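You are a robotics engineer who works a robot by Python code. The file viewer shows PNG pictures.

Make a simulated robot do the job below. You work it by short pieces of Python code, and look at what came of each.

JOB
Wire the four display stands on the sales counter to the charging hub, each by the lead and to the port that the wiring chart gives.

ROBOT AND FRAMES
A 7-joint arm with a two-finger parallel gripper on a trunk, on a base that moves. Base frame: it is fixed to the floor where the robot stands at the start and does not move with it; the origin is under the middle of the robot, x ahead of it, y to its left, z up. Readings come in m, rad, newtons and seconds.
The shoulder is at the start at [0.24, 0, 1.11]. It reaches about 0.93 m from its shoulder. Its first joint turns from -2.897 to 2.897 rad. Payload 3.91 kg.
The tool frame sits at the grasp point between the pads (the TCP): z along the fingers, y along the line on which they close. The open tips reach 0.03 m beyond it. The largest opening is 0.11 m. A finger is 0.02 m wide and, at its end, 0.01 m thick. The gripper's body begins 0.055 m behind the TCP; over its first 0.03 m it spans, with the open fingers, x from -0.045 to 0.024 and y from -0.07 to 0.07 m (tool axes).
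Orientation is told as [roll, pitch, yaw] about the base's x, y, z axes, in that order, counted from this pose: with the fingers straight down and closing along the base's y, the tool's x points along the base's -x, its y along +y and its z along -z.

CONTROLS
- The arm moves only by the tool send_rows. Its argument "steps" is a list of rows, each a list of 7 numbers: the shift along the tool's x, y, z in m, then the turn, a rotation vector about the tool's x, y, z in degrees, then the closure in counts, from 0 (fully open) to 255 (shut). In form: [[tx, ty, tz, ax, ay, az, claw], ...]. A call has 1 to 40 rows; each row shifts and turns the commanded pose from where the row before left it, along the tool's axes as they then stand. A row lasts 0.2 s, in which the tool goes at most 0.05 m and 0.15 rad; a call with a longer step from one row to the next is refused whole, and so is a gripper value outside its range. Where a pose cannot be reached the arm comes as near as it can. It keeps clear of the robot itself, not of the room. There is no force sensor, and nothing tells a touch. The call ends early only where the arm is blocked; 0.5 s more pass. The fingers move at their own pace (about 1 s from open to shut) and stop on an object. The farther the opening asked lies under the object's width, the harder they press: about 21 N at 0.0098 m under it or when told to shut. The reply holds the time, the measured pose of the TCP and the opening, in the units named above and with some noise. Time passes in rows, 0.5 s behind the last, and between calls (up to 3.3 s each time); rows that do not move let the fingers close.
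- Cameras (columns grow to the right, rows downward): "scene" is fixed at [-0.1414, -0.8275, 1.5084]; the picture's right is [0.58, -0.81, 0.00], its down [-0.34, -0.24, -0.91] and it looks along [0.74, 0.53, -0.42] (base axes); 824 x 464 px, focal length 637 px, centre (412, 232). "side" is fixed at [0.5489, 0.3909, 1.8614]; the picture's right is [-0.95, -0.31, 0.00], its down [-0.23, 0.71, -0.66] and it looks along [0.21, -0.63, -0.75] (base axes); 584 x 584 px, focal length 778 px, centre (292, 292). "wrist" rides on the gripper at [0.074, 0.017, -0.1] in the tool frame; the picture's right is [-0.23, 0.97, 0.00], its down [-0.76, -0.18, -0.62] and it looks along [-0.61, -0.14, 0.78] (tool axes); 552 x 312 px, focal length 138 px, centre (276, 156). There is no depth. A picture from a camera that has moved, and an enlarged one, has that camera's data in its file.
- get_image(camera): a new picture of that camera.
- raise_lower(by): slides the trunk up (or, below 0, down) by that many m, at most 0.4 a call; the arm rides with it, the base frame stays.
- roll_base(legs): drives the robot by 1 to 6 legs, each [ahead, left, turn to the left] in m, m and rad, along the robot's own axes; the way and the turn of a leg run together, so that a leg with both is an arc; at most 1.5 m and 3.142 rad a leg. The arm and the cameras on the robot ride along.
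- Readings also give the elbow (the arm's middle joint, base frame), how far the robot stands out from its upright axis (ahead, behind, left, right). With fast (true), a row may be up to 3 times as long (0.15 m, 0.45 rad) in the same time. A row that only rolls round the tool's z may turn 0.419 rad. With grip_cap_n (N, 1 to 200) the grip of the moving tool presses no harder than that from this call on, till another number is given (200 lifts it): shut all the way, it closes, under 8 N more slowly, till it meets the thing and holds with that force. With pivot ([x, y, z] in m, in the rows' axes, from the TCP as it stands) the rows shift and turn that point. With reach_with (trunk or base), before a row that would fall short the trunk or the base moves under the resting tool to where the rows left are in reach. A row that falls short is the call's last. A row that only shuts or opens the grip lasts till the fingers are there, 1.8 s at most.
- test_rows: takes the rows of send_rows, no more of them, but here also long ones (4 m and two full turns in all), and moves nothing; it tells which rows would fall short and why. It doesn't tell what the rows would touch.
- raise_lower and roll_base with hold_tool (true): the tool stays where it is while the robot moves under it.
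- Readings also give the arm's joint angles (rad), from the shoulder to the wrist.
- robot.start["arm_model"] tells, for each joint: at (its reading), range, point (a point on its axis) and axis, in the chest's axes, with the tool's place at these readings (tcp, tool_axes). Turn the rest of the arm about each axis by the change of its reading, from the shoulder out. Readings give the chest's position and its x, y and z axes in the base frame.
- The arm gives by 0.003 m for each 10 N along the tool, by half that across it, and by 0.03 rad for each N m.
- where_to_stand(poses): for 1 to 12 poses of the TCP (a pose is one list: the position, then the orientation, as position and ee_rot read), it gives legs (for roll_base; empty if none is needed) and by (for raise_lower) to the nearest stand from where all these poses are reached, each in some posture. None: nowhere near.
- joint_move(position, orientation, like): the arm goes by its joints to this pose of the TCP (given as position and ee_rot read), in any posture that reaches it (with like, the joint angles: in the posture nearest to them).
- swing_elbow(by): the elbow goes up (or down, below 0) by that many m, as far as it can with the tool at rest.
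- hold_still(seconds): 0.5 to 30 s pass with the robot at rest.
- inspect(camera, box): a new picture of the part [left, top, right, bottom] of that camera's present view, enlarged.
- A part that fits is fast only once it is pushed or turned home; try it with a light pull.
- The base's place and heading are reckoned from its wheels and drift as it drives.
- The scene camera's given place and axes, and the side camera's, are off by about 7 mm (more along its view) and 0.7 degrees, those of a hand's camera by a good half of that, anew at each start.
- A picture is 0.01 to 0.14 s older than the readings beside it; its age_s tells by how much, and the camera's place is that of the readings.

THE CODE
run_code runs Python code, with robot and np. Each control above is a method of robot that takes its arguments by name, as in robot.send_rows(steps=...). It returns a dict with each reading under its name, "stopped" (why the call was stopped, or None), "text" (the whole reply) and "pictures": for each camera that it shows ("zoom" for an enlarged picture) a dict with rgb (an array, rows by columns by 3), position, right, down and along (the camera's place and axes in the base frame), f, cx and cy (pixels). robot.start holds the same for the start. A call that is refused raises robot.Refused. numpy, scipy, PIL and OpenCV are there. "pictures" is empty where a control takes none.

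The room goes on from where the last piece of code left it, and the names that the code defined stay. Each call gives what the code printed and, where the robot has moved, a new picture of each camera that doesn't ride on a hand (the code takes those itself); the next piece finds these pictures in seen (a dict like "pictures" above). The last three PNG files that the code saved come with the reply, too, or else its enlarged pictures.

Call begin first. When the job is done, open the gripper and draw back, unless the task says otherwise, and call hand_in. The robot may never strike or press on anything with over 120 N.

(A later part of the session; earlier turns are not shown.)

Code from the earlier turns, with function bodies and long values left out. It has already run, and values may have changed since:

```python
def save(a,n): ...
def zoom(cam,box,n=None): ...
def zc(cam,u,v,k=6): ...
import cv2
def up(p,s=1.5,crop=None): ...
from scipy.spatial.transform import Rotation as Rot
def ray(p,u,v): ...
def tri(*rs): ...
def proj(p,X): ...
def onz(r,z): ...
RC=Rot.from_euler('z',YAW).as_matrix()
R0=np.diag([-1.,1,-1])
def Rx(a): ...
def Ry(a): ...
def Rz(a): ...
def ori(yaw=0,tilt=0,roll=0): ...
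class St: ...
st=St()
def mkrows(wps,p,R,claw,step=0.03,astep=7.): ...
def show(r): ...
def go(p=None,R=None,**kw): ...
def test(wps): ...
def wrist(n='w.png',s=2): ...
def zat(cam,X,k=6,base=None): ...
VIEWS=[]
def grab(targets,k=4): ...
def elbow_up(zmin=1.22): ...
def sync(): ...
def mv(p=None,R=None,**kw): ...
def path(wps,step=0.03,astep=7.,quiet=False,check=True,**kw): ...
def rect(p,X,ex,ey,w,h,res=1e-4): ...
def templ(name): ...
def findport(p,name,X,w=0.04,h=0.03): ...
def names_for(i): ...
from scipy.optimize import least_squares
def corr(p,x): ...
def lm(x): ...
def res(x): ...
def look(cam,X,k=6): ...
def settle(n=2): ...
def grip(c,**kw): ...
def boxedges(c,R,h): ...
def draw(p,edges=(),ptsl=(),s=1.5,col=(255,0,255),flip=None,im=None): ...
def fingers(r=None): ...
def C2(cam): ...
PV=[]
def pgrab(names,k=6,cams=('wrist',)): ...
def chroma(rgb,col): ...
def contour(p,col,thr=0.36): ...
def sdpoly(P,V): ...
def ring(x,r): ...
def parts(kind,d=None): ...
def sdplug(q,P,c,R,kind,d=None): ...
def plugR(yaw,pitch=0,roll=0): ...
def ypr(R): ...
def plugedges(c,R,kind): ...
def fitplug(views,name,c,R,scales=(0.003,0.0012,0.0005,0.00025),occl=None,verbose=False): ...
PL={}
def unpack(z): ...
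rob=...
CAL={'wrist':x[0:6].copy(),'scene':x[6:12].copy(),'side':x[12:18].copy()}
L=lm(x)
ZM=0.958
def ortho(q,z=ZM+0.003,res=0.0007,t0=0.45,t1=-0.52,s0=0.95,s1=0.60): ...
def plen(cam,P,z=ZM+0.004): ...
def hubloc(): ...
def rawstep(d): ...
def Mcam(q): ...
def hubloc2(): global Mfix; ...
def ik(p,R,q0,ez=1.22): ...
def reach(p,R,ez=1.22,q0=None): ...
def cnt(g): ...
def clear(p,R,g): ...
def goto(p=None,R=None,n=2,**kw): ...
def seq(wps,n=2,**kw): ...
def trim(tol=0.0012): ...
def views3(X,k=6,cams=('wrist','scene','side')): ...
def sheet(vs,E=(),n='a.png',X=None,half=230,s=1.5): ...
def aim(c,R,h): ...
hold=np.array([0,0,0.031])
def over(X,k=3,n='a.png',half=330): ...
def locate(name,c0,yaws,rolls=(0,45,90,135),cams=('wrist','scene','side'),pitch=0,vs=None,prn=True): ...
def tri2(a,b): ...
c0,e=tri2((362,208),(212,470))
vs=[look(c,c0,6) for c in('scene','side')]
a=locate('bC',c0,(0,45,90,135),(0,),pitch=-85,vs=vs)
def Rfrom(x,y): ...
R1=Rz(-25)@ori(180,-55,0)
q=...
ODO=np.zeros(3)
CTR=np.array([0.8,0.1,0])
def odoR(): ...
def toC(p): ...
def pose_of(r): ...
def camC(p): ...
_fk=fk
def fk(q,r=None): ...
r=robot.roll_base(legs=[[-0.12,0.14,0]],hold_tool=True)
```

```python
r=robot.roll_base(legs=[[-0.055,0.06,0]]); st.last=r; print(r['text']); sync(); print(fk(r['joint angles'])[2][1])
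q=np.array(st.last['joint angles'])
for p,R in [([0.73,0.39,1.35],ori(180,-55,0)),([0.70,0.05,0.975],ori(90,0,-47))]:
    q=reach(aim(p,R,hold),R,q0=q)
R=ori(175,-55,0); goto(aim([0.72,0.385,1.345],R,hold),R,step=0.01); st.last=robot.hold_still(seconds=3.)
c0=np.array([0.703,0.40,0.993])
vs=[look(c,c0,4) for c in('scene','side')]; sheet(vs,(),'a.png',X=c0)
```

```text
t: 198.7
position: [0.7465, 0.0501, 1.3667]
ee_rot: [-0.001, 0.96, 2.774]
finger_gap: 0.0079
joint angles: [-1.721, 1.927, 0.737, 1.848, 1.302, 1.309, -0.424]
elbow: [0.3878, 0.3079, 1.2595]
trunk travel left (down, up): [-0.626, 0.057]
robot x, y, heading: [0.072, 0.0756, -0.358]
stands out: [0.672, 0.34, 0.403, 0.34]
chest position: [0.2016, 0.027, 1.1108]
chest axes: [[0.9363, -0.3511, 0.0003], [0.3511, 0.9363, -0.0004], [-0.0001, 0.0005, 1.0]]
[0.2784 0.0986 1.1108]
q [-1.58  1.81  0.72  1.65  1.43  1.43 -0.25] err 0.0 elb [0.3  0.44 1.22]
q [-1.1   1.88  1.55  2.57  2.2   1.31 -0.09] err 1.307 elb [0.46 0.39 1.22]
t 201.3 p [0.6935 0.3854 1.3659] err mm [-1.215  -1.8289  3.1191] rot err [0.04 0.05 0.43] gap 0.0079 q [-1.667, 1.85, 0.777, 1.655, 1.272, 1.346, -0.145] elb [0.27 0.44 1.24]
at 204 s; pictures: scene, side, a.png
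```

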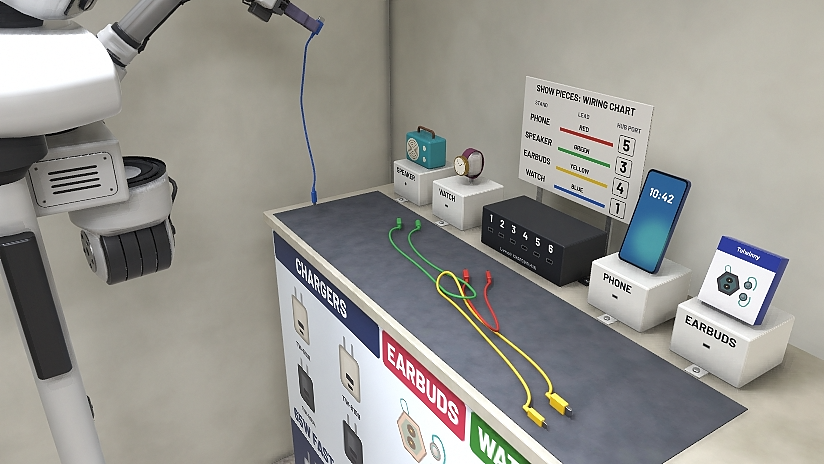

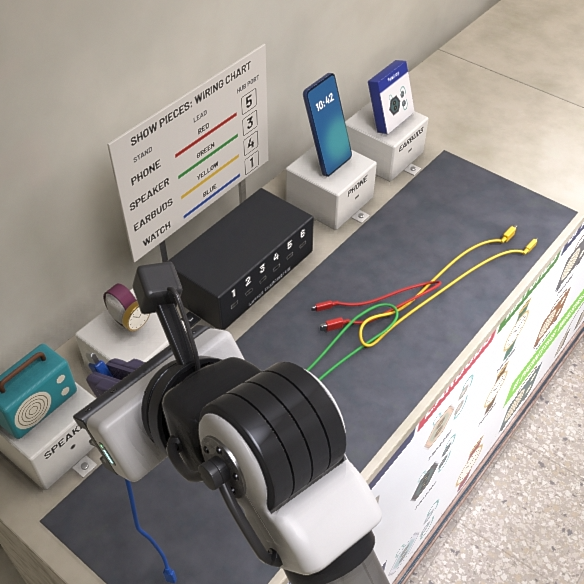

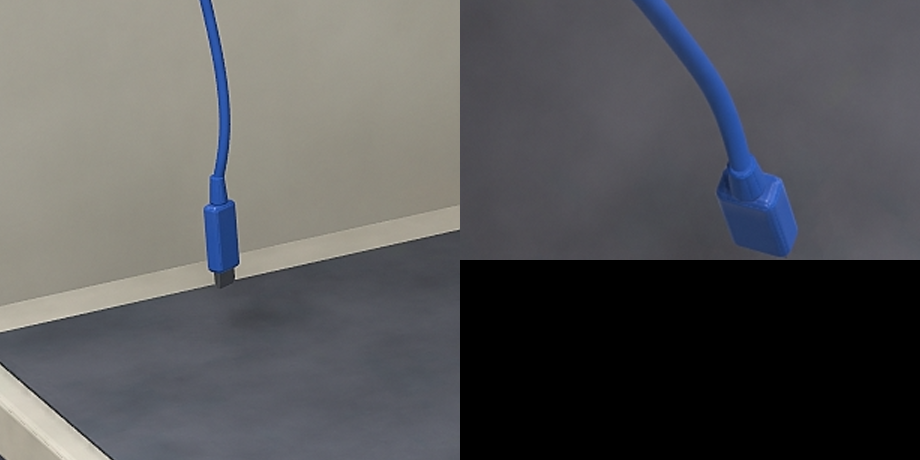

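```python
from scipy.spatial.transform import Slerp
Ra=st.R.copy(); Rb=ori(92,0,-25); sl=Slerp([0,1],Rot.from_matrix([Ra,Rb]))
tipC=np.array([0.70,0.40,ZM]); dirn=np.array([0.06,-1,0]); dirn/=np.linalg.norm(dirn)
def arc(a,rad=0.358):
    u=a/90; p=tipC+dirn*rad*np.sin(np.radians(a))+[0.02*(1-u),0,rad*np.cos(np.radians(a))]; R=sl(min(1,a/80)).as_matrix(); return aim(p,R,hold),R
seq([arc(6,0.375),arc(14,0.365),arc(25)],step=0.012); im1=over([0.70,0.39,0.98],4,None)
elbow_up(1.2)
seq([arc(a) for a in(35,45,55,65,75,82)],step=0.02); im2=over([0.70,0.39,0.98],4,None)
save(np.vstack([im1,im2]),'a.png')
```

```text
t 207.8 p [0.7008 0.253  1.3048] err mm [-0.9209 -0.0429  0.6911] rot err [ 0.16 -0.16  0.24] gap 0.0079 q [-1.573, 1.885, 0.815, 1.909, 1.264, 1.374, -0.003] elb [0.3  0.43 1.25]  
t 212.9 p [0.7112 0.0432 1.0367] err mm [ 1.2422 -2.429   0.7805] rot err [ 0.18 -0.15  0.25] gap 0.0079 q [-1.023, 1.88, 1.367, 2.269, 1.632, 1.417, 0.23] elb [0.48 0.37 1.23]
at 213 s; pictures: scene, side, a.png
```

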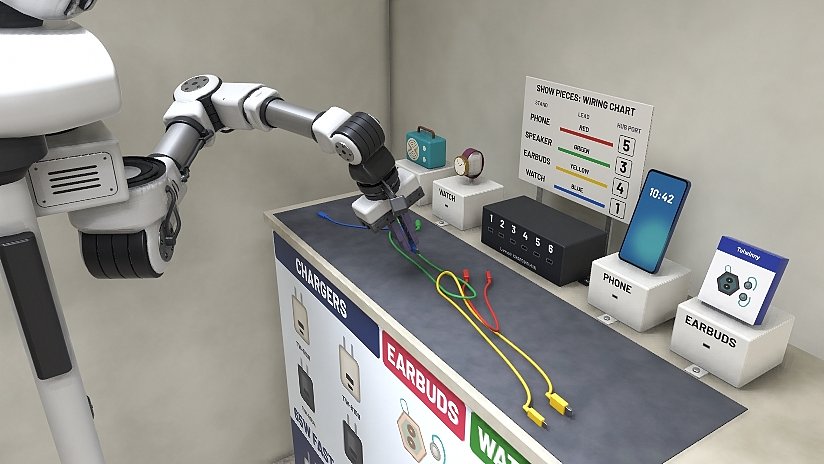

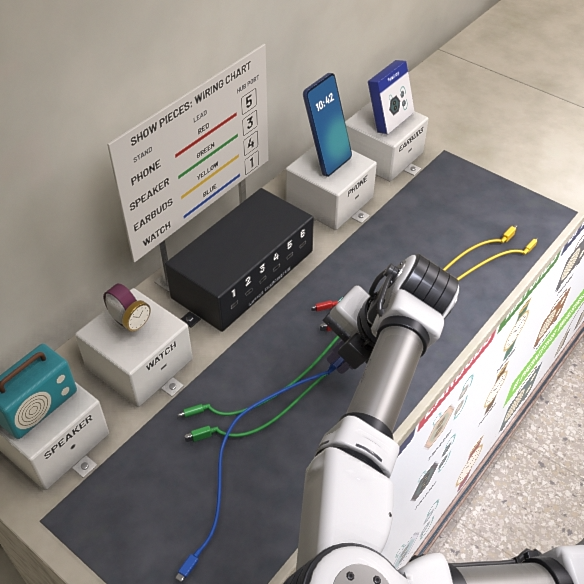

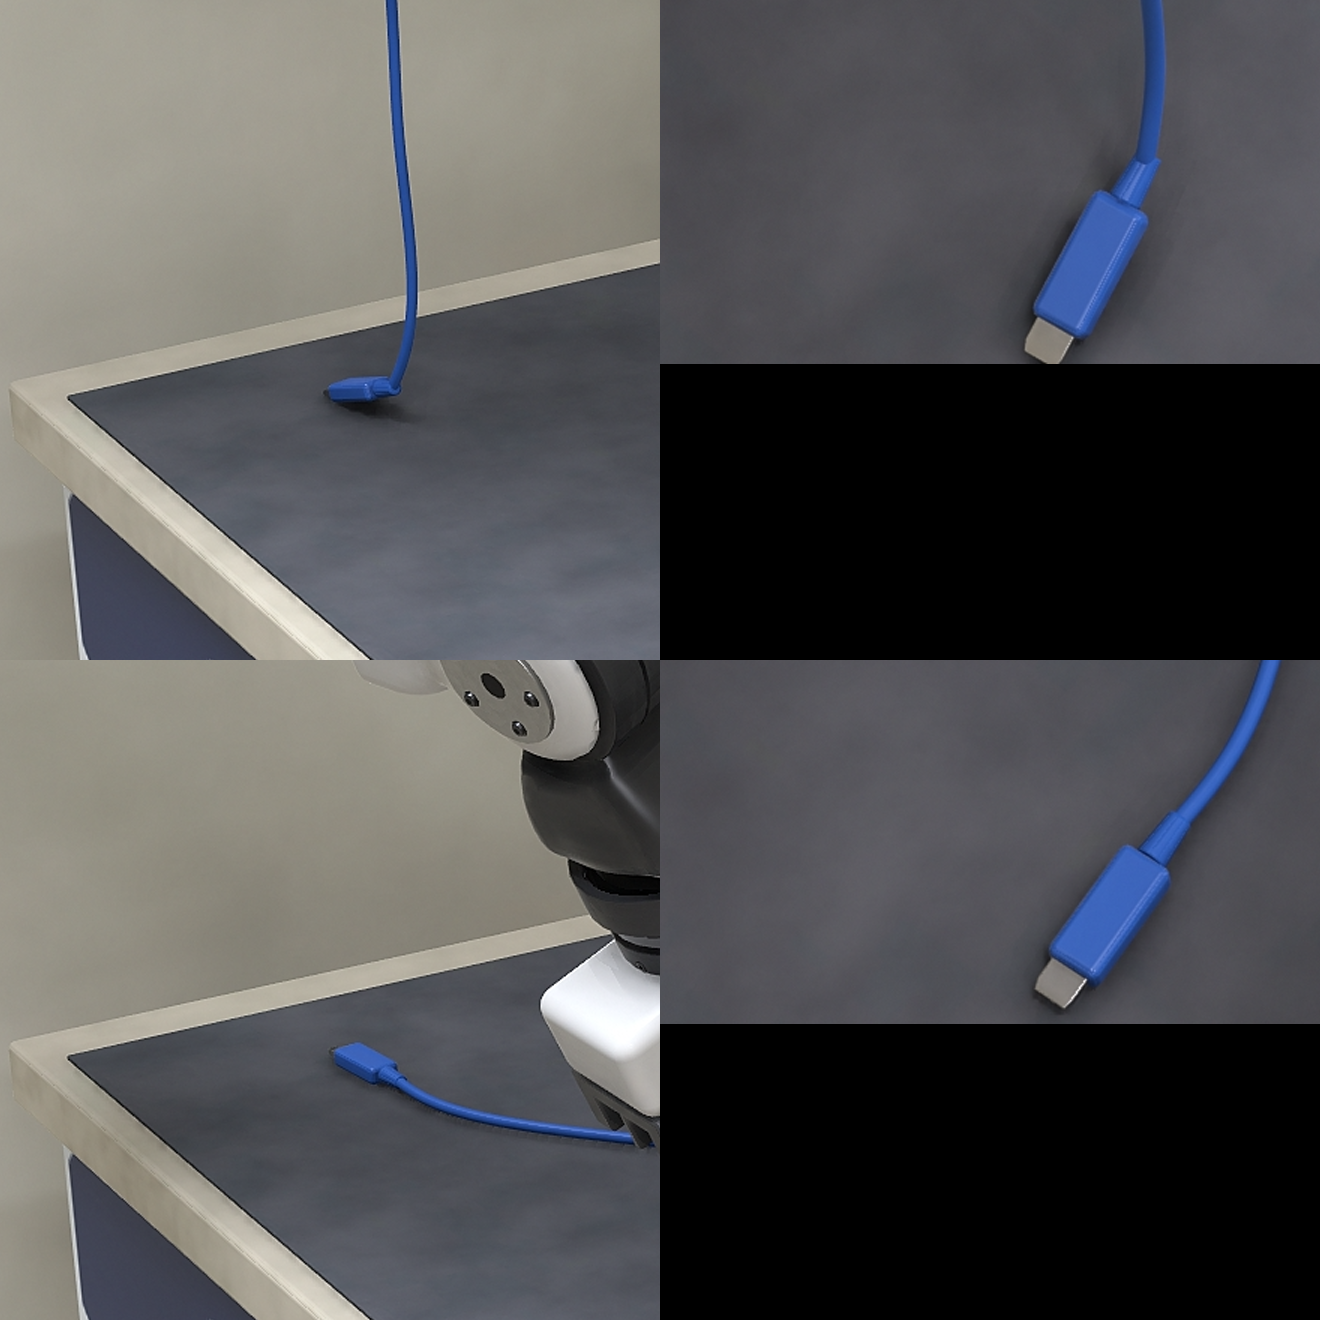

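```python
R=ori(92,0,-33); p=aim([0.705,0.04,0.9705],R,hold); print(clear(p,R,0.014))
goto(p+[0,0,0.015],R,step=0.01); trim(); goto(p,R,step=0.005)
grip(cnt(0.015)); goto(st.p+[-0.008,0,0.004],step=0.003); goto(st.p+[-0.005,0,0.04],ori(92,0,-15),step=0.01)
goto([0.72,-0.02,1.06],ori(60,0,0)); grip(cnt(0.06))
a=locate('bA',[0.705,0.04,0.966],-88,(0,45,90,135)); b=locate('bC',[0.685,0.385,0.962],100,(0,45),cams=('scene','side'))
save(a,'a.png'); save(b,'b.png')
```

```text
[ 4.1 51.9 92.3]
t 214.2 p [0.6879 0.0386 1.0138] err mm [-0.2753 -0.7691  2.3012] rot err [ 0.13 -0.34  0.07] gap 0.0079 q [-1.051, 1.873, 1.422, 2.44, 1.85, 1.375, 0.051] elb [0.48 0.38 1.22]  
t 214.9 p [0.6897 0.0395 1.0103] err mm [ 1.5548  0.0437 -1.1988] rot err [ 0.12 -0.23  0.07] gap 0.0079 q [-1.051, 1.869, 1.429, 2.44, 1.855, 1.374, 0.052] elb [0.48 0.38 1.22]  
t 216.0 p [0.689  0.0387 0.9945] err mm [ 0.895  -0.7466 -1.9988] rot err [ 0.12 -0.23  0.07] gap 0.0079 q [-1.038, 1.855, 1.475, 2.447, 1.902, 1.365, 0.03] elb [0.48 0.38 1.21]  
gap 0.015
t 218.1 p [0.6793 0.0383 1.001 ] err mm [-0.8403 -1.0706  0.5012] rot err [-0.29  0.1   0.25] gap 0.015 q [-1.058, 1.857, 1.452, 2.471, 1.881, 1.368, 0.024] elb [0.48 0.38 1.22]  
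t 219.6 p [0.6758 0.0396 1.0392] err mm [ 0.6838  0.1614 -1.2988] rot err [-0.06  0.16  0.25] gap 0.015 q [-1.018, 1.883, 1.326, 2.253, 1.426, 1.487, 0.258] elb [0.48 0.37 1.23]  
t 221.3 p [ 0.7193 -0.0202  1.0605] err mm [-0.6823 -0.1763  0.5   ] rot err [0.11 0.07 0.28] gap 0.015 q [-0.714, 1.854, 1.372, 1.874, 1.237, 1.672, 0.894] elb [0.56 0.3  1.22]  
gap 0.0605
bA [0.7047 0.0377 0.968 ] [-69.3 -45.  -23.2] [25, 31, 0]
bC [0.6854 0.3779 0.9608] [101.8   9.4  15.1] [7, 28]
at 222 s; pictures: scene, side, a.png, b.png
```

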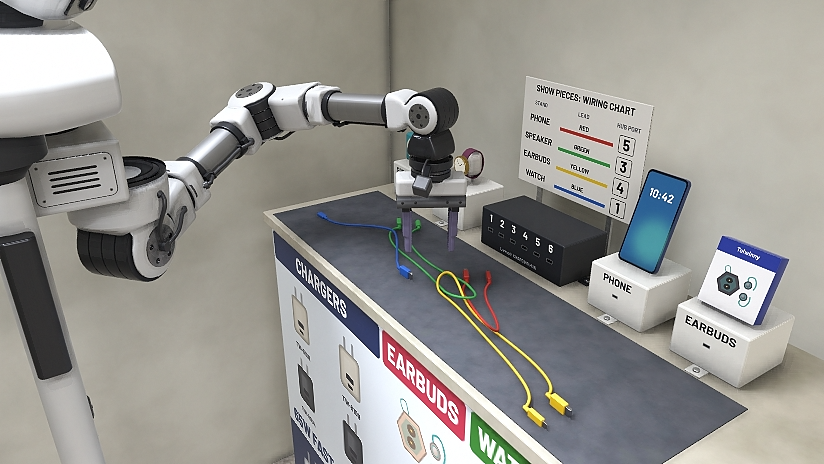

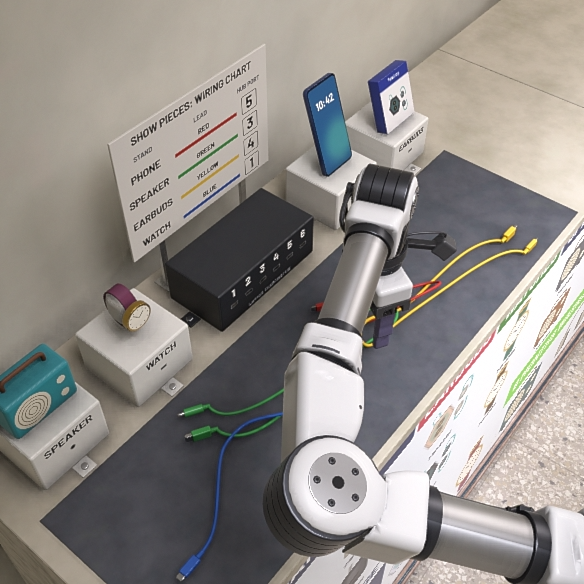

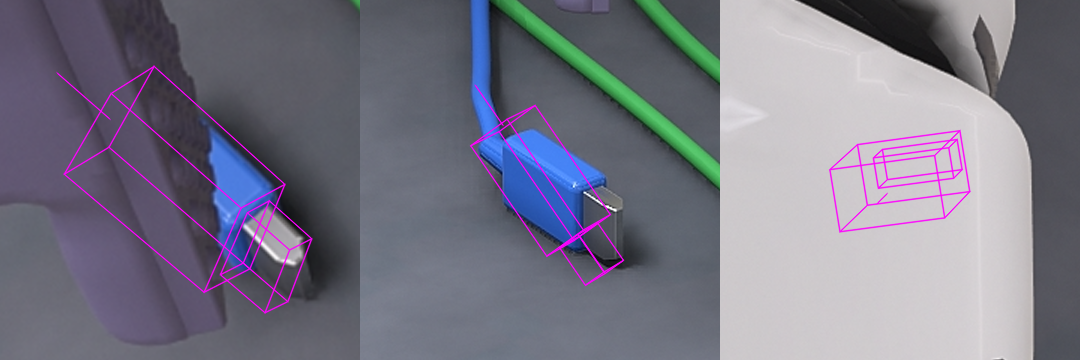

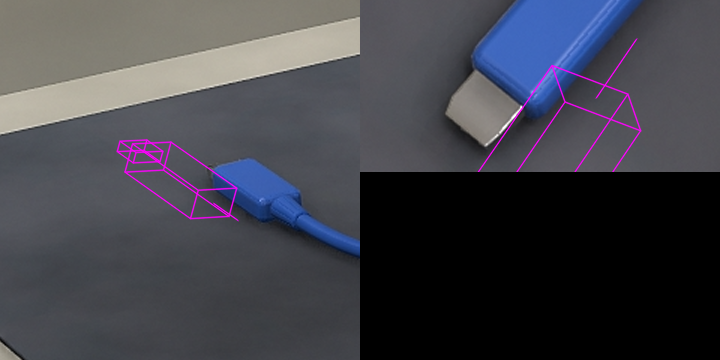

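```python
def register(plan):
    "plan: list of (p,R,names); refits ODO"
    global ODO
    ob=[]
    for p,R,names in plan:
        goto(p,R,quiet=True); elbow_up(1.2); settle(1)
        X=np.mean([L[n] for n in names],0); q=look('wrist',X,3.5)
        for n in names:
            uv,sc,Y,im=findport(q,n,L[n],0.04,0.03)
            print(n,round(sc,2),((Y-L[n])*1e3).round(1),end=' | ')
            if sc>0.75: ob.append((q,n,uv,1/np.sqrt(len(names))))
        print()
    def f(z):
        out=[]
        for q,n,uv,w in ob:
            Rr=Rz(np.degrees(z[2])); q2=dict(q); q2['position']=Rr@(q['position']-CTR-[ODO[0],ODO[1],0])+CTR+[ODO[0]+z[0],ODO[1]+z[1],0]
            for k in('right','down','along'): q2[k]=Rr@q[k]
            out+=list((proj(q2,L[n])-uv)/q['f']*((L[n]-q2['position'])@q2['along'])*1e3*w)
        return np.array(out+[z[2]*100])
    so=least_squares(f,np.zeros(3),x_scale=1e-3); z=so.x
    print('change',z[:2]*1e3,np.degrees(z[2]),'rms',so.fun.std())
    old=ODO.copy(); ODO=ODO+z; Rr=Rz(np.degrees(z[2]))
    st.p=Rr@(st.p-CTR-[old[0],old[1],0])+CTR+[ODO[0],ODO[1],0]; st.R=Rr@st.R
grip(0)
register([([0.83,-0.02,1.05],ori(15,20),['h2','h3','h4']),([0.83,0.04,1.05],ori(-10,20),['h1','h2','h3']),([0.83,0.15,1.05],ori(20,20),['wat']),([0.84,0.20,1.04],ori(-5,20),['wat']),([0.83,0.31,1.05],ori(20,20),['spk']),([0.84,0.35,1.04],ori(0,20),['spk'])])
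save(np.zeros((8,8,3)),'a.png')
```

```text
gap 0.1101
h2 0.82 [0.  1.5 0.4] | h3 0.81 [0.  1.6 0.3] | h4 0.81 [0.  1.8 0.3] | 
h1 0.84 [ 0.   0.5 -0.6] | h2 0.84 [ 0.   0.4 -0.6] | h3 0.83 [ 0.   0.3 -0.6] | 
wat 0.97 [ 0.   2.4 -0.8] | 
wat 0.98 [ 0.   0.5 -1.2] | 
spk 0.98 [0.  0.3 0.1] | 
spk 0.97 [ 0.   1.1 -0.7] | 
change [ 0.7695 -1.0749] 0.004724154091793389 rms 0.4115685215491824
at 236 s; pictures: scene, side, a.png
```

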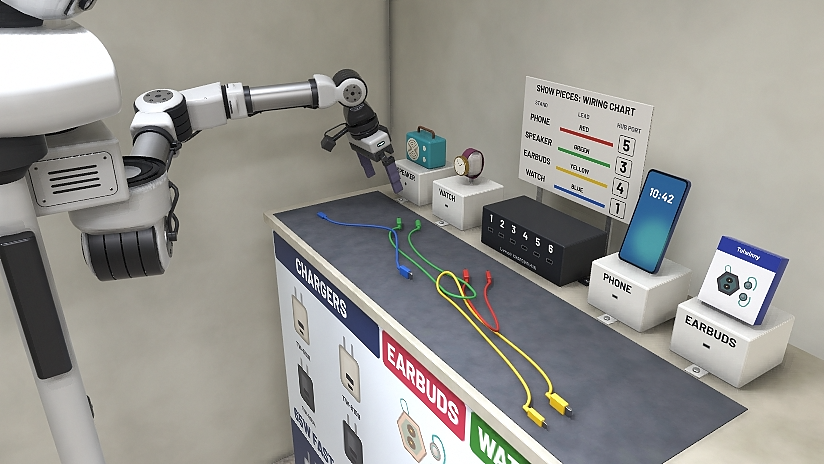

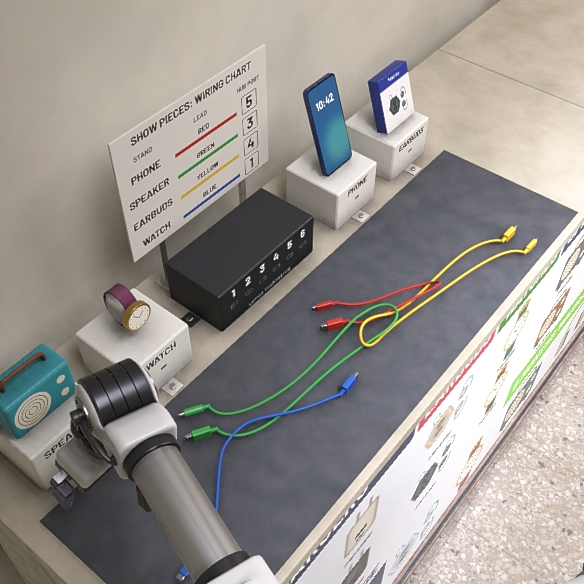

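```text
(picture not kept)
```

```python
for n,a,b in [('watch dial',(459.5,165.5),(137,317)),('spk top front right',(431,143),(66,361)),('spk bottom fr',(430,167.5),(74,392)),('phone bottom',(636,265),(341,167)),('phone top',(669,174),(319,78)),('ear top L',(722,237),(383,78)),('ear bot R',(753,325),(413,109)),('hub top FR',(563.5,248),(313,218)),('chart BL',(519,181),(132,263))]:
    print(n,*tri2(a,b))
def blob(q,col,X0,rad=0.035):
    m=(chroma(q['rgb'],col)>0.36).astype(np.uint8); m=cv2.morphologyEx(m,cv2.MORPH_CLOSE,np.ones((3,3),np.uint8))
    sc=q['f']/((np.array(X0)-q['position'])@q['along']); k=int(0.0066*sc)|1
    m=cv2.morphologyEx(m,cv2.MORPH_OPEN,cv2.getStructuringElement(cv2.MORPH_ELLIPSE,(k,k)))
    n,lab,stt,cen=cv2.connectedComponentsWithStats(m); u=proj(q,np.array(X0))
    ok=[i for i in range(1,n) if stt[i,4]>(0.009*sc)**2 and np.linalg.norm(cen[i]-u)<rad*sc]
    if not ok: return None
    i=min(ok,key=lambda i:np.linalg.norm(cen[i]-u)); return cen[i]+0.5
def locate(name,c0,yaws,rolls=(0,45,90,135),cams=('wrist','scene','side'),pitch=0,vs=None,prn=True,z=None):
    vs=vs or views3(c0,6,cams); best=None; z=c0[2] if z is None else z
    B=[(q,blob(q,name[0],c0)) for q in vs]; starts=[onz(ray(q,*b),z) for q,b in B if b is not None]
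    cs=np.median(starts,0) if starts else c0
    if len(starts)==2: cs=starts[0] if np.linalg.norm(starts[0]-starts[1])>0.006 else cs
    for y in np.atleast_1d(yaws):
        for ro in rolls:
            c,R,inl=fitplug(vs,name,cs,plugR(y,pitch,ro))
            if best is None or sum(inl)>sum(best[2]): best=(c,R,inl)
    PL[name]=best[:2]
    if prn: print(name,best[0],ypr(best[1]).round(1),best[2])
    return sheet(vs,plugedges(*best[:2],name[1]),None,X=best[0],half=200)
TILT=15
def flatgrasp(name,tilt=TILT,back=0.0035,gapz=0.0008):
    "tool pose for gripping a flat plug by its narrow faces"
    c,Rp=PL[name]; y=ypr(Rp)[0]; R=ori(y,tilt); fw=Rz(y)[:,0]
    front=c+fw*(0.013-back); front[2]=ZM+gapz+0.02*np.sin(np.radians(tilt))
    return front-R@[-0.01,0,0.03],R
PL['bC']=(np.array([0.70,0.365,0.9615]),plugR(95))
p,R=flatgrasp('bC'); seq([([0.78,0.35,1.06],ori(20,15)),(p+[0,0,0.035],R)]); elbow_up(1.2); grip(cnt(0.04)); trim()
save(locate('bC',PL['bC'][0],(90,105),(0,)),'a.png')
```

```text
watch dial [0.9407 0.1941 1.0786] [0.0005, 0.0005]
spk top front right [0.9433 0.3052 1.098 ] [0.0007, 0.0007]
spk bottom fr [0.9429 0.3094 1.0391] [0.0022, 0.0022]
phone bottom [ 0.948  -0.259   1.0406] [0.0012, 0.0012]
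phone top [ 0.9973 -0.2575  1.1846] [0.0027, 0.0027]
ear top L [ 0.9594 -0.3813  1.1377] [0.0033, 0.0033]
ear bot R [ 0.9393 -0.4595  1.0448] [0.0026, 0.0026]
hub top FR [ 0.9119 -0.1402  1.0319] [0.0, 0.0]
chart BL [1.0395 0.1165 1.0498] [0.0019, 0.0019]
t 239.8 p [0.701  0.3573 1.0226] err mm [ 0.3022  0.2195 -2.766 ] rot err [-0.03 -0.17  0.07] gap 0.1101 q [-1.408, 1.943, 1.559, 1.861, 1.436, 1.607, 1.047] elb [0.36 0.42 1.24]  
gap 0.0402
t 241.7 p [0.7008 0.3562 1.0258] err mm [ 0.1022 -0.9294  0.434 ] rot err [-0.03 -0.17  0.07] gap 0.0402 q [-1.408, 1.944, 1.555, 1.859, 1.433, 1.609, 1.049] elb [0.36 0.42 1.24]  
bC [0.6969 0.3593 0.9623] [89.9 -2.4  8.6] [78, 68, 71]
at 242 s; pictures: scene, side, a.png
```

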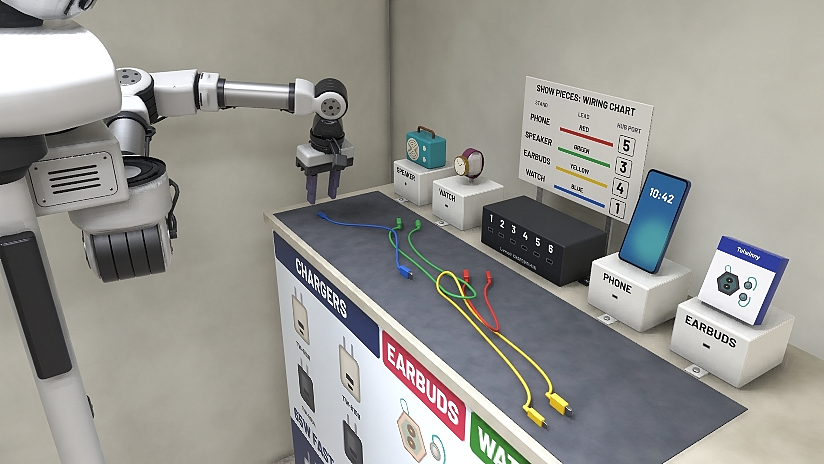

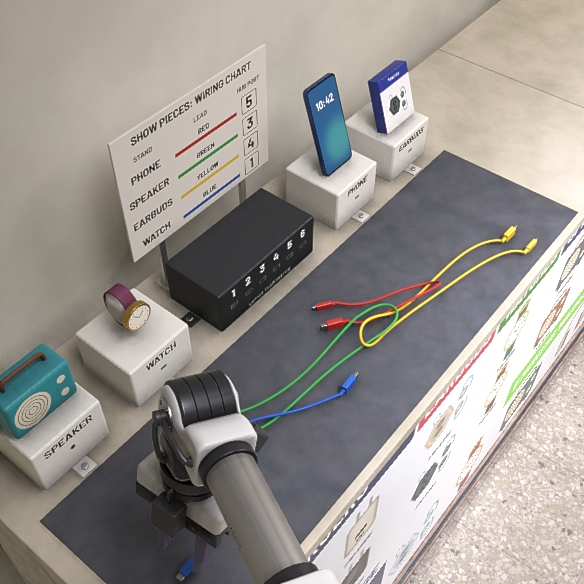

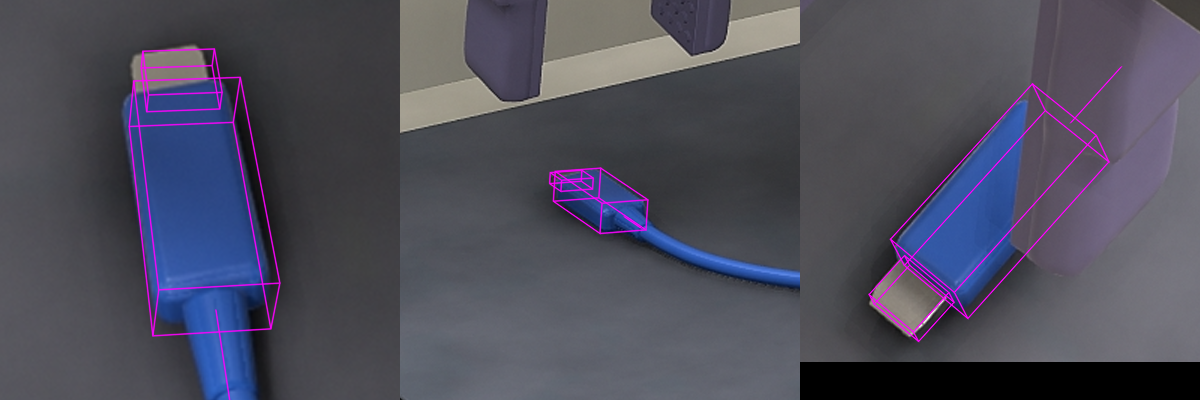

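```python
def pickflat(name,tilt=TILT,gapz=0.0003,opening=0.028,lift=0.035,back=0.0035):
    p,R=flatgrasp(name,tilt,back,gapz)
    if abs(st.claw-cnt(opening))>1: grip(cnt(opening))
    goto(p+[0,0,0.012],R,step=0.012); trim(0.0008)
    goto(p,R,step=0.004)
    grip(255); c=PL[name][0]
    im=sheet(views3(c),(),None,X=c,half=200)
    pg,Rg=pose_of(st.last); cc=c.copy(); st.h=R.T@(cc-p); st.h[1]=0; st.hR=R.T@plugR(ypr(PL[name][1])[0]); st.name=name
    goto(st.p+[0,0,lift],step=0.008); return im
def inhand():
    p,R=pose_of(st.last); return p+R@st.h,R@st.hR
im1=pickflat('bC')
c,Rp=inhand(); im2=sheet(views3(c),plugedges(c,Rp,'C'),None,X=c,half=200); save(np.vstack([im1,im2]),'a.png'); print(st.h)
```

```text
gap 0.0281
t 243.6 p [0.6967 0.3513 1.0038] err mm [-0.1824 -0.1363  1.934 ] rot err [-0.1  -0.11  0.13] gap 0.0281 q [-1.426, 1.916, 1.578, 1.916, 1.48, 1.567, 1.094] elb [0.36 0.43 1.23]  
t 244.3 p [0.6964 0.3503 0.9993] err mm [-0.4544 -1.0986 -2.566 ] rot err [-0.1  -0.06  0.14] gap 0.0281 q [-1.422, 1.913, 1.581, 1.916, 1.482, 1.566, 1.091] elb [0.36 0.43 1.23]  
t 245.4 p [0.696  0.3514 0.9894] err mm [-0.8861  0.021  -0.466 ] rot err [-0.1  -0.06  0.14] gap 0.0281 q [-1.421, 1.901, 1.6, 1.923, 1.501, 1.552, 1.084] elb [0.36 0.43 1.23]  
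gap 0.0109
t 247.9 p [0.6981 0.3512 1.0245] err mm [ 1.2464 -0.2283 -0.366 ] rot err [-0.1  -0.06  0.14] gap 0.0109 q [-1.426, 1.943, 1.545, 1.895, 1.443, 1.593, 1.112] elb [0.36 0.43 1.24]  
[-0.0005  0.      0.0287]
at 248 s; pictures: scene, side, a.png
```

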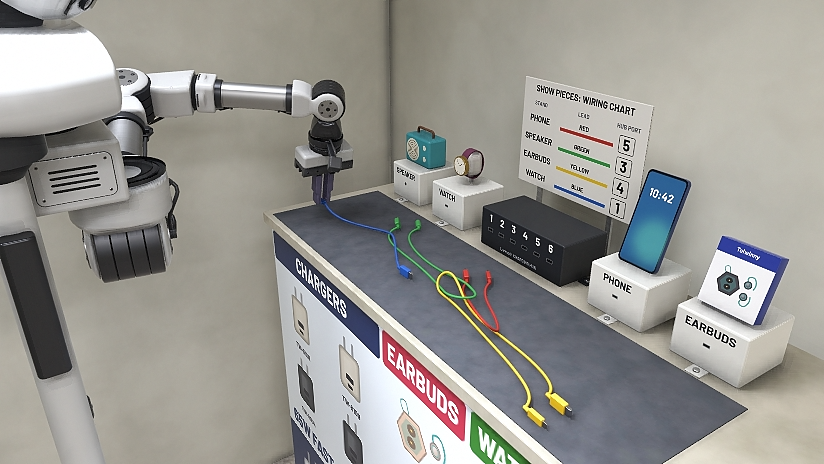

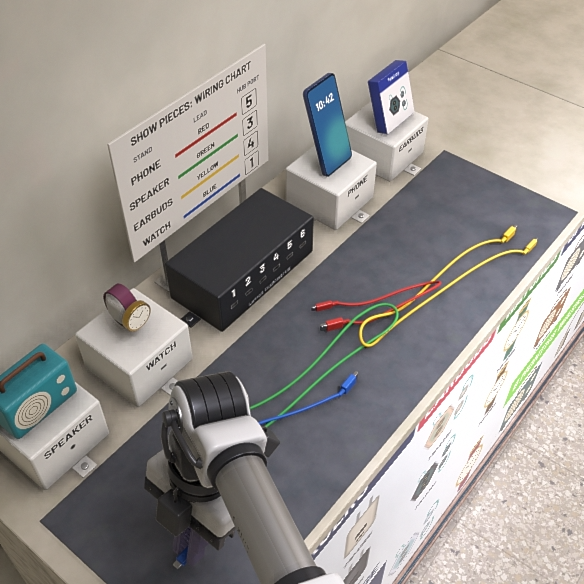

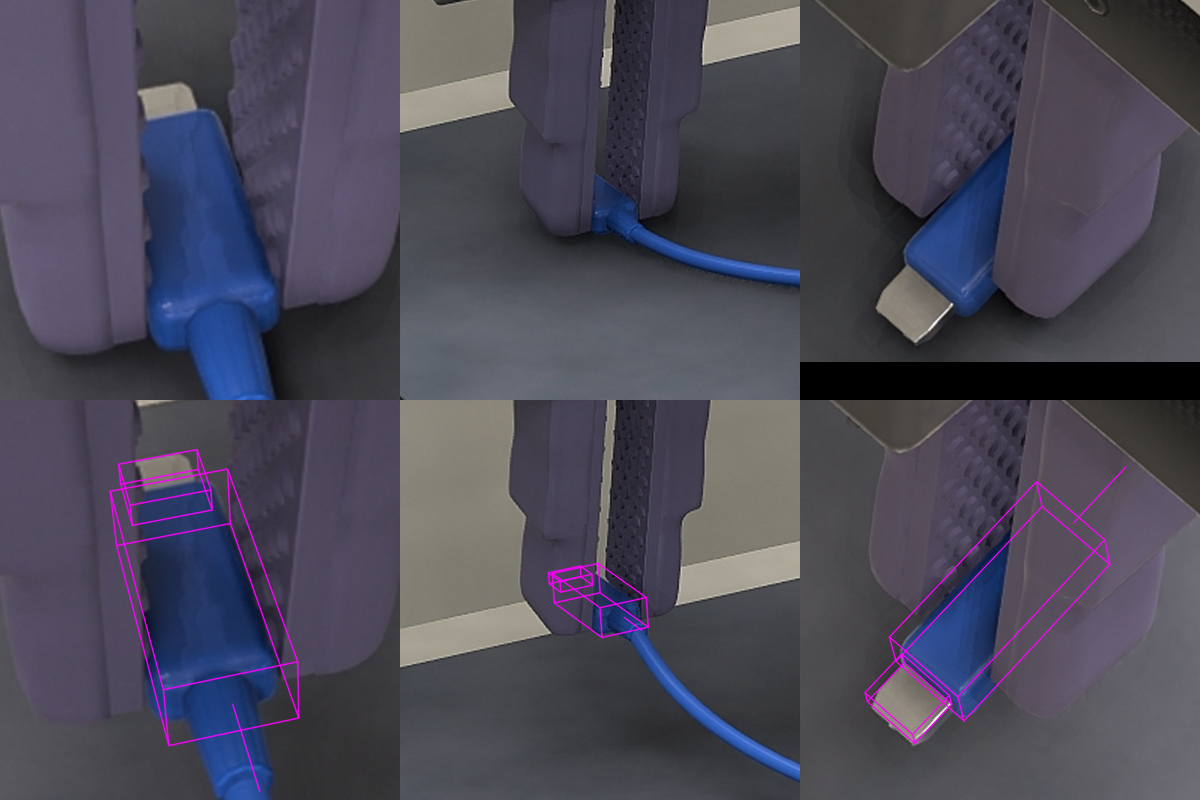

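```python
al=[(q,q['meas']) for q in VIEWS]+[(q['raw'],q['meas']) for q in PV if q['cam']=='wrist']
pp=np.array([m[1].T@(q['position']-m[0]) for q,m in al]); MM=Rot.from_matrix([m[1].T@Mcam(q) for q,m in al])
print(np.median(pp,0),pp.std(0),np.degrees((MM*MM.mean().inv()).as_rotvec().std(0)))
M_=MM.mean().as_matrix(); TC=corr({'position':np.median(pp,0),'right':M_[:,0],'down':M_[:,1],'along':M_[:,2]},CAL['wrist']); print(TC)
def tcp_from_cam(q):
    R=Mcam(q)@Mcam(TC).T; return q['position']-R@TC['position'],R
def intool(q,pose=None):
    o=dict(q)
    if q['cam']=='wrist':
        for k in('position','right','down','along'): o[k]=TC[k]
    else:
        p,R=pose; o['position']=R.T@(q['position']-p)
        for k in('right','down','along'): o[k]=R.T@q[k]
    return o
def wlook(h,k=6):
    "wrist zoom centred on the tool-frame point h"
    b=dict(TC); b.update(f=138.3,cx=276.,cy=156.); u,v=proj(b,np.array(h)); p=camC(zc('wrist',u,v,k)); q=corr(p,CAL['wrist']); q['raw']=p; q['cam']='wrist'; return q
def bestpose(qw):
    p1,R1=pose_of(st.last); p2,R2=tcp_from_cam(qw); return (p1+p2)/2,Rot.from_matrix([R1,R2]).mean().as_matrix()
def fing_occl(g,infl=0.0007):
    def occl(q,P,c):
        o=q['position']; D_=q['along']+np.outer((P[:,0]-q['cx'])/q['f'],q['right'])+np.outer((P[:,1]-q['cy'])/q['f'],q['down']); bad=np.zeros(len(P),bool)
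        for sg in(-1,1):
            if sg*o[1]<g/2: continue
            for lo,hi in(([-0.0105,g/2+0.0003,-0.06],[0.0105,g/2+0.0105,0.030]),([-0.011,g/2+0.0003,-0.06],[0.011,g/2+0.017,0.008])):
                lo=np.array(lo)-infl; hi=np.array(hi)+infl
                if sg<0: lo[1],hi[1]=-hi[1],-lo[1]
                t1=(lo-o)/D_; t2=(hi-o)/D_; bad|=np.minimum(t1,t2).max(1)<np.maximum(t1,t2).min(1)
        return bad
    return occl
HV=[]
def hview(cams=('scene','side')):
    qw=wlook(st.h); ps=bestpose(qw); HV.append(intool(qw))
    for c in cams: HV.append(intool(look(c,ps[0]+ps[1]@st.h),ps))
def fithand(show=True,scales=(0.001,0.0005,0.00025)):
    name=st.name; col,kind=name; occl=fing_occl(st.last['finger_gap'])
    W=[q for q in HV if q['cam']=='wrist'][-2:]; Fx=[q for q in HV if q['cam']!='wrist']; V=W+Fx
    def unp(z):
        c=st.h+z[:3]*1e-3; R=Rot.from_rotvec(z[3:6]*0.02).as_matrix()@st.hR; cams=list(W)
        for i,q in enumerate(Fx):
            o=dict(q); o['position']=q['position']+(q['right']*z[6+2*i]+q['down']*z[7+2*i])*1e-3; cams.append(o)
        return c,R,cams
    z=np.zeros(6+2*len(Fx)); ALL=[]
    for q in V:
        P=contour(q,col); P=P[np.abs(sdplug(q,P,st.h,st.hR,kind))<0.004] if len(P) else P
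        ALL.append(P[~occl(q,P,st.h)] if len(P) else P)
    for s in scales:
        c,R,cams=unp(z); Ps=[P[np.abs(sdplug(q,P,c,R,kind))<3*s] if len(P) else P for q,P in zip(cams,ALL)]
        def f(z):
            c,R,cams=unp(z); out=[rob(sdplug(q,P,c,R,kind)/s)*0.7 for q,P in zip(cams,Ps) if len(P)]
            pri=[c[1]/0.0005,R[1,0]/0.01,(R[1,2]/0.015 if kind!='B' else z[3]),z[0]/3,z[2]/3,z[4]/8]
            return np.concatenate(out+[pri,z[6:]/0.7])
        so=least_squares(f,z,jac=lambda z:np.stack([(f(z+e*0.01)-f(z-e*0.01))/0.02 for e in np.eye(len(z))],1),max_nfev=15); z=so.x
    c,R,cams=unp(z); st.h,st.hR=c,R
    sd=np.sqrt(np.diag(np.linalg.inv(so.jac.T@so.jac)))
    print('h mm',(c*1e3).round(2),'ypr at ori(0,TILT)',ypr(ori(0,TILT)@R).round(2),'sd',sd[:3].round(2),(sd[3:6]*1.146).round(2),'shifts',z[6:].round(1),[len(P) for P in Ps])
    if show:
        ims=[]
        for q,P in zip(cams[len(W)-1:],Ps[len(W)-1:]):
            if len(P)<8: continue
            ims.append(sheet([q],plugedges(c,R,kind),None,X=c,half=200,s=2 if q['cam']!='wrist' else 1.3))
        while len(ims)%4 and len(ims)>4: ims.append(ims[0]*0)
        save(np.vstack([np.hstack(ims[i:i+4]) for i in range(0,len(ims),4)]),'a.png')
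def plugto(c,yaw=0,**kw):
    R=ori(yaw,TILT); return goto(np.array(c)-R@st.h,R,**kw)
hview()
plugto([0.76,0.30,1.01],45,astep=5); hview()
plugto([0.80,0.24,1.01],-25,astep=5); hview()
plugto([0.83,0.20,1.005],-25,astep=5); hview()
fithand()
```

```text
[ 0.0742  0.0174 -0.0995] [0.0011 0.0009 0.0008] [0.0855 0.08   0.0679]
{'position': array([ 0.0706,  0.0167, -0.1024]), 'right': array([-0.2238,  0.9746,  0.0037]), 'down': array([-0.7668, -0.1737, -0.618 ]), 'along': array([-0.6017, -0.1411,  0.7862])}
t 250.2 p [0.7544 0.293  1.0376] err mm [ 0.0057 -1.3589  0.0348] rot err [-0.03  0.03  0.04] gap 0.0109 q [-1.319, 1.888, 1.475, 1.878, 1.494, 1.506, 1.782] elb [0.4  0.42 1.23]  
t 253.7 p [0.7927 0.2438 1.0358] err mm [-0.1398  0.465  -1.7652] rot err [-0.03  0.32  0.09] gap 0.011 q [-1.208, 1.621, 1.285, 1.761, 1.494, 1.587, 3.014] elb [0.44 0.42 1.13]  
t 254.8 p [0.8221 0.2019 1.0334] err mm [-0.687  -1.4442  0.8348] rot err [-0.03  0.32  0.09] gap 0.0109 q [-1.087, 1.639, 1.311, 1.703, 1.513, 1.566, 2.951] elb [0.47 0.4  1.14]  
h mm [-1.05  0.45 29.84] ypr at ori(0,TILT) [ 0.46 -2.48  0.5 ] sd [0.16 0.07 0.29] [0.72 0.26 0.25] shifts [ 0.2 -0.2 -0.8  1.  -0.   0.2 -0.8 -0.4  0.5 -0.6  0.   0.   0.3 -1.1  0.   0. ] [142, 145, 41, 82, 40, 49, 50, 0, 50, 0]
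at 255 s; pictures: scene, side, a.png
```

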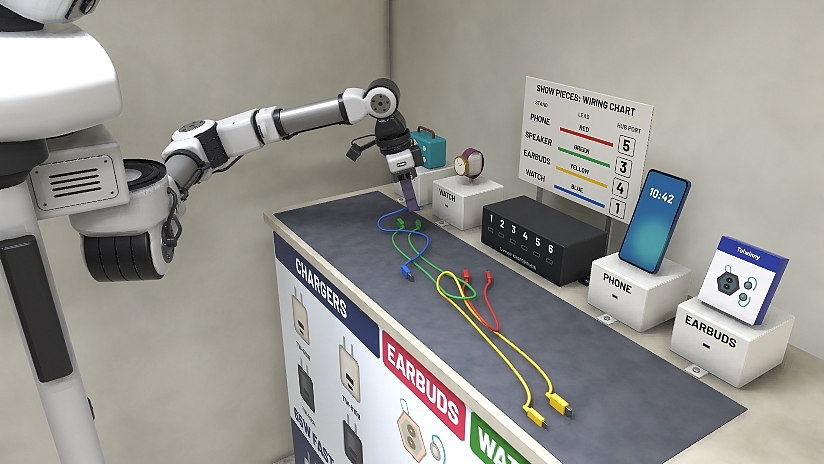

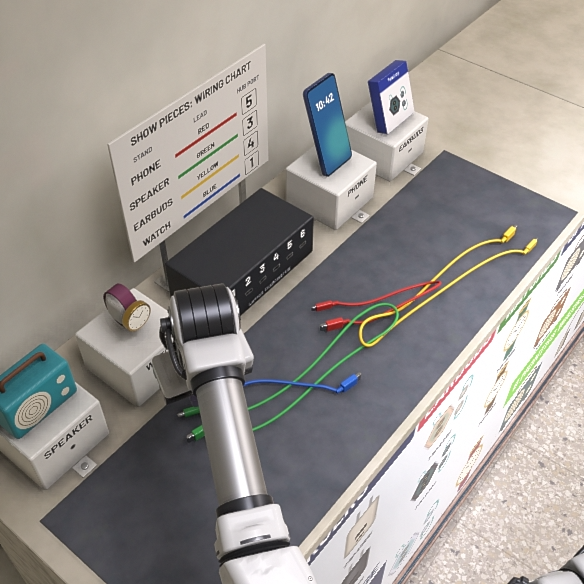

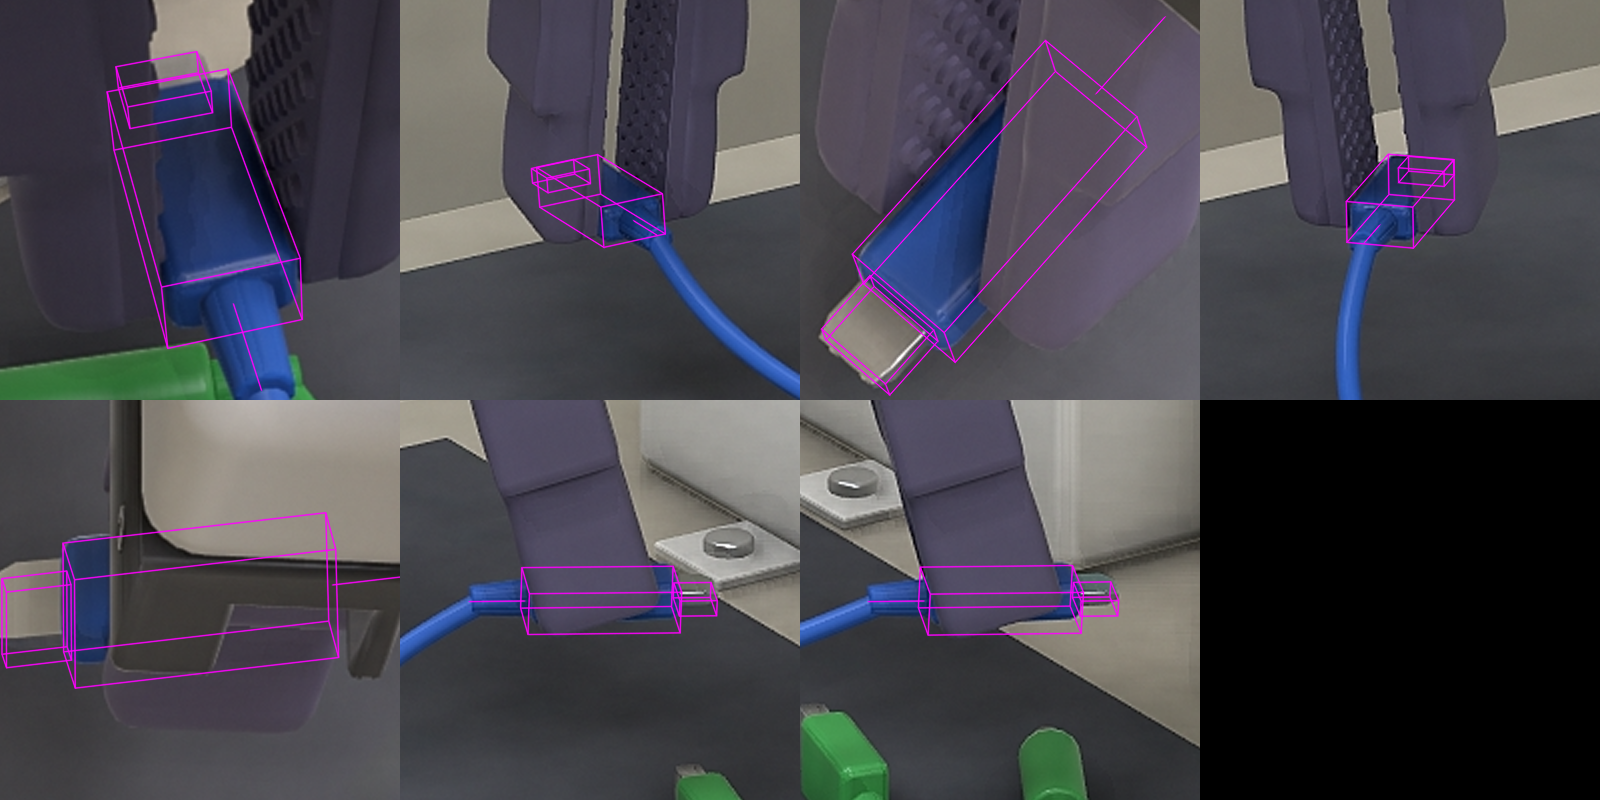

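```python
def dbg(q,col,X,half=60,s=5,E=(),occl=None,gain=1.6):
    u,v=proj(q,X).astype(int); a=np.clip(q['rgb'].astype(np.float32)*gain,0,255).astype(np.uint8); o=dict(q); o['rgb']=a
    im=draw(o,E,s=s,flip=False); P=contour(q,col); bad=occl(q,P,X) if occl else np.zeros(len(P),bool)
    for p_,b in zip(P,bad): cv2.circle(im,(int(p_[0]*s),int(p_[1]*s)),1,(255,0,0) if b else (255,255,0),-1)
    im=cv2.copyMakeBorder(im,half*s,half*s,half*s*2,half*s*2,cv2.BORDER_CONSTANT)
    im=im[v*s:(v+2*half)*s,(u+half//2)*s:(u+half//2+3*half)*s]
    return im[::-1,::-1] if q['cam']=='wrist' else im
oc=fing_occl(0.0109)
save(np.vstack([dbg(HV[-2],'b',st.h,occl=oc),dbg(HV[-5],'b',st.h,occl=oc)]),'a.png'); save(dbg(HV[-3],'b',st.h,110,3,occl=oc),'b.png')
```

```text
at 255 s; pictures: a.png, b.png
```

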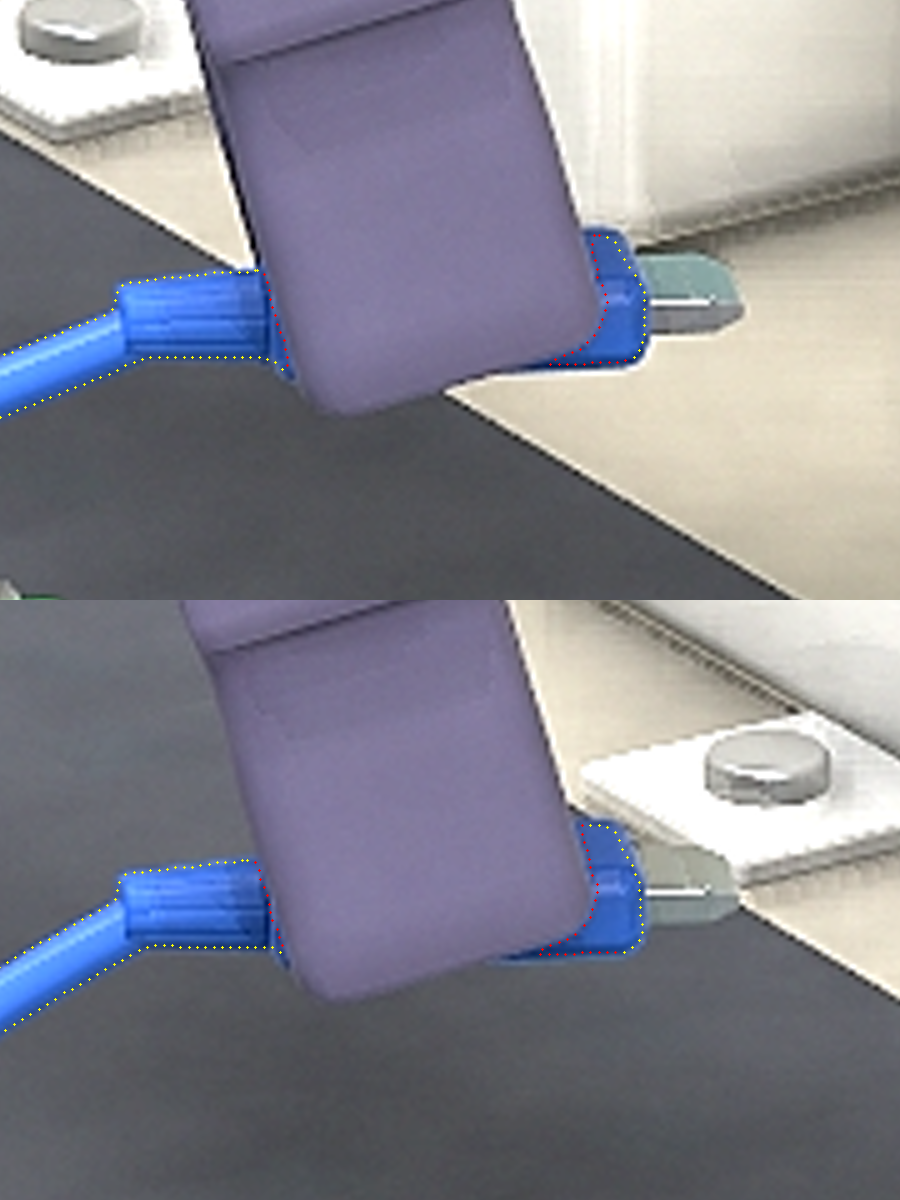

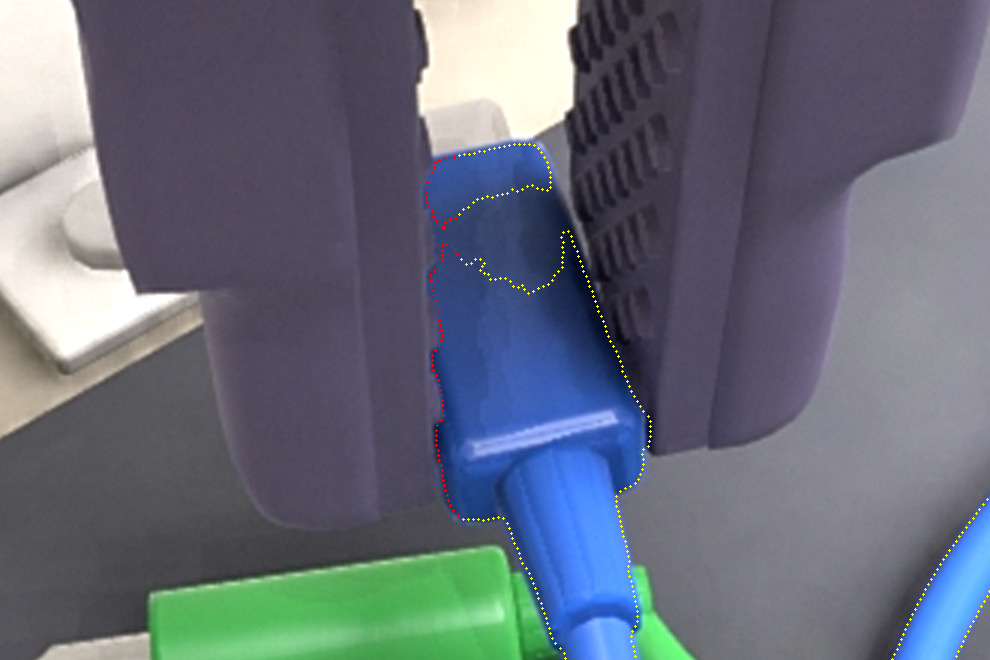

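```python
def chroma(rgb,col):
    a=cv2.GaussianBlur(rgb.astype(np.float32),(0,0),0.6); R_,G_,B_=a[...,0],a[...,1],a[...,2]; s=a.max(2)+10
    if col=='y': return (np.minimum(R_,G_*1.25)-B_)/s
    if col=='r': return (R_-np.maximum(G_,B_))/s
    if col=='g': return (G_-np.maximum(R_,B_))/s*1.4+0.07
    if col=='b': return (B_-np.maximum(R_,G_*0.7))/(s-5)-0.02
def purple(q):
    if 'pur' not in q:
        a=cv2.GaussianBlur(q['rgb'].astype(np.float32),(0,0),1.0); R_,G_,B_=a[...,0],a[...,1],a[...,2]
        m=((R_-G_>0.03*B_)&(B_-R_>0.07*B_)&(B_-R_<0.36*B_)).astype(np.uint8); m=cv2.morphologyEx(m,cv2.MORPH_OPEN,np.ones((3,3),np.uint8))
        q['pur']=cv2.dilate(m,cv2.getStructuringElement(cv2.MORPH_ELLIPSE,(9,9)))>0
    return q['pur']
_fo=fing_occl
def fing_occl(g):
    a=_fo(g,0.0012); b=_fo(g,-0.0008)
    def occl(q,P,c): return (a(q,P,c)&purple(q)[P[:,1].astype(int),P[:,0].astype(int)])|b(q,P,c)
    return occl
for q in HV:
    q.pop('ctb',None)
st.h=np.array([-0.001,0,0.029]); st.hR=ori(0,TILT).T@np.eye(3)
fithand()
oc=fing_occl(0.0109)
save(np.hstack([dbg(HV[-2],'b',st.h,occl=oc)[:,:],dbg(HV[-3],'b',st.h,100,3,occl=oc)]),'b.png')
```

```text
h mm [-1.14  0.22 29.9 ] ypr at ori(0,TILT) [ 0.99 -1.7  -0.8 ] sd [0.15 0.06 0.28] [0.65 0.22 0.23] shifts [ 0.1 -0.2 -0.7  1.   0.5  0.5 -0.6  0.3  0.6  0.4 -0.  -0.   0.6 -0.1  0.   0. ] [169, 170, 48, 82, 49, 58, 69, 0, 68, 0]
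at 255 s; pictures: a.png, b.png
```

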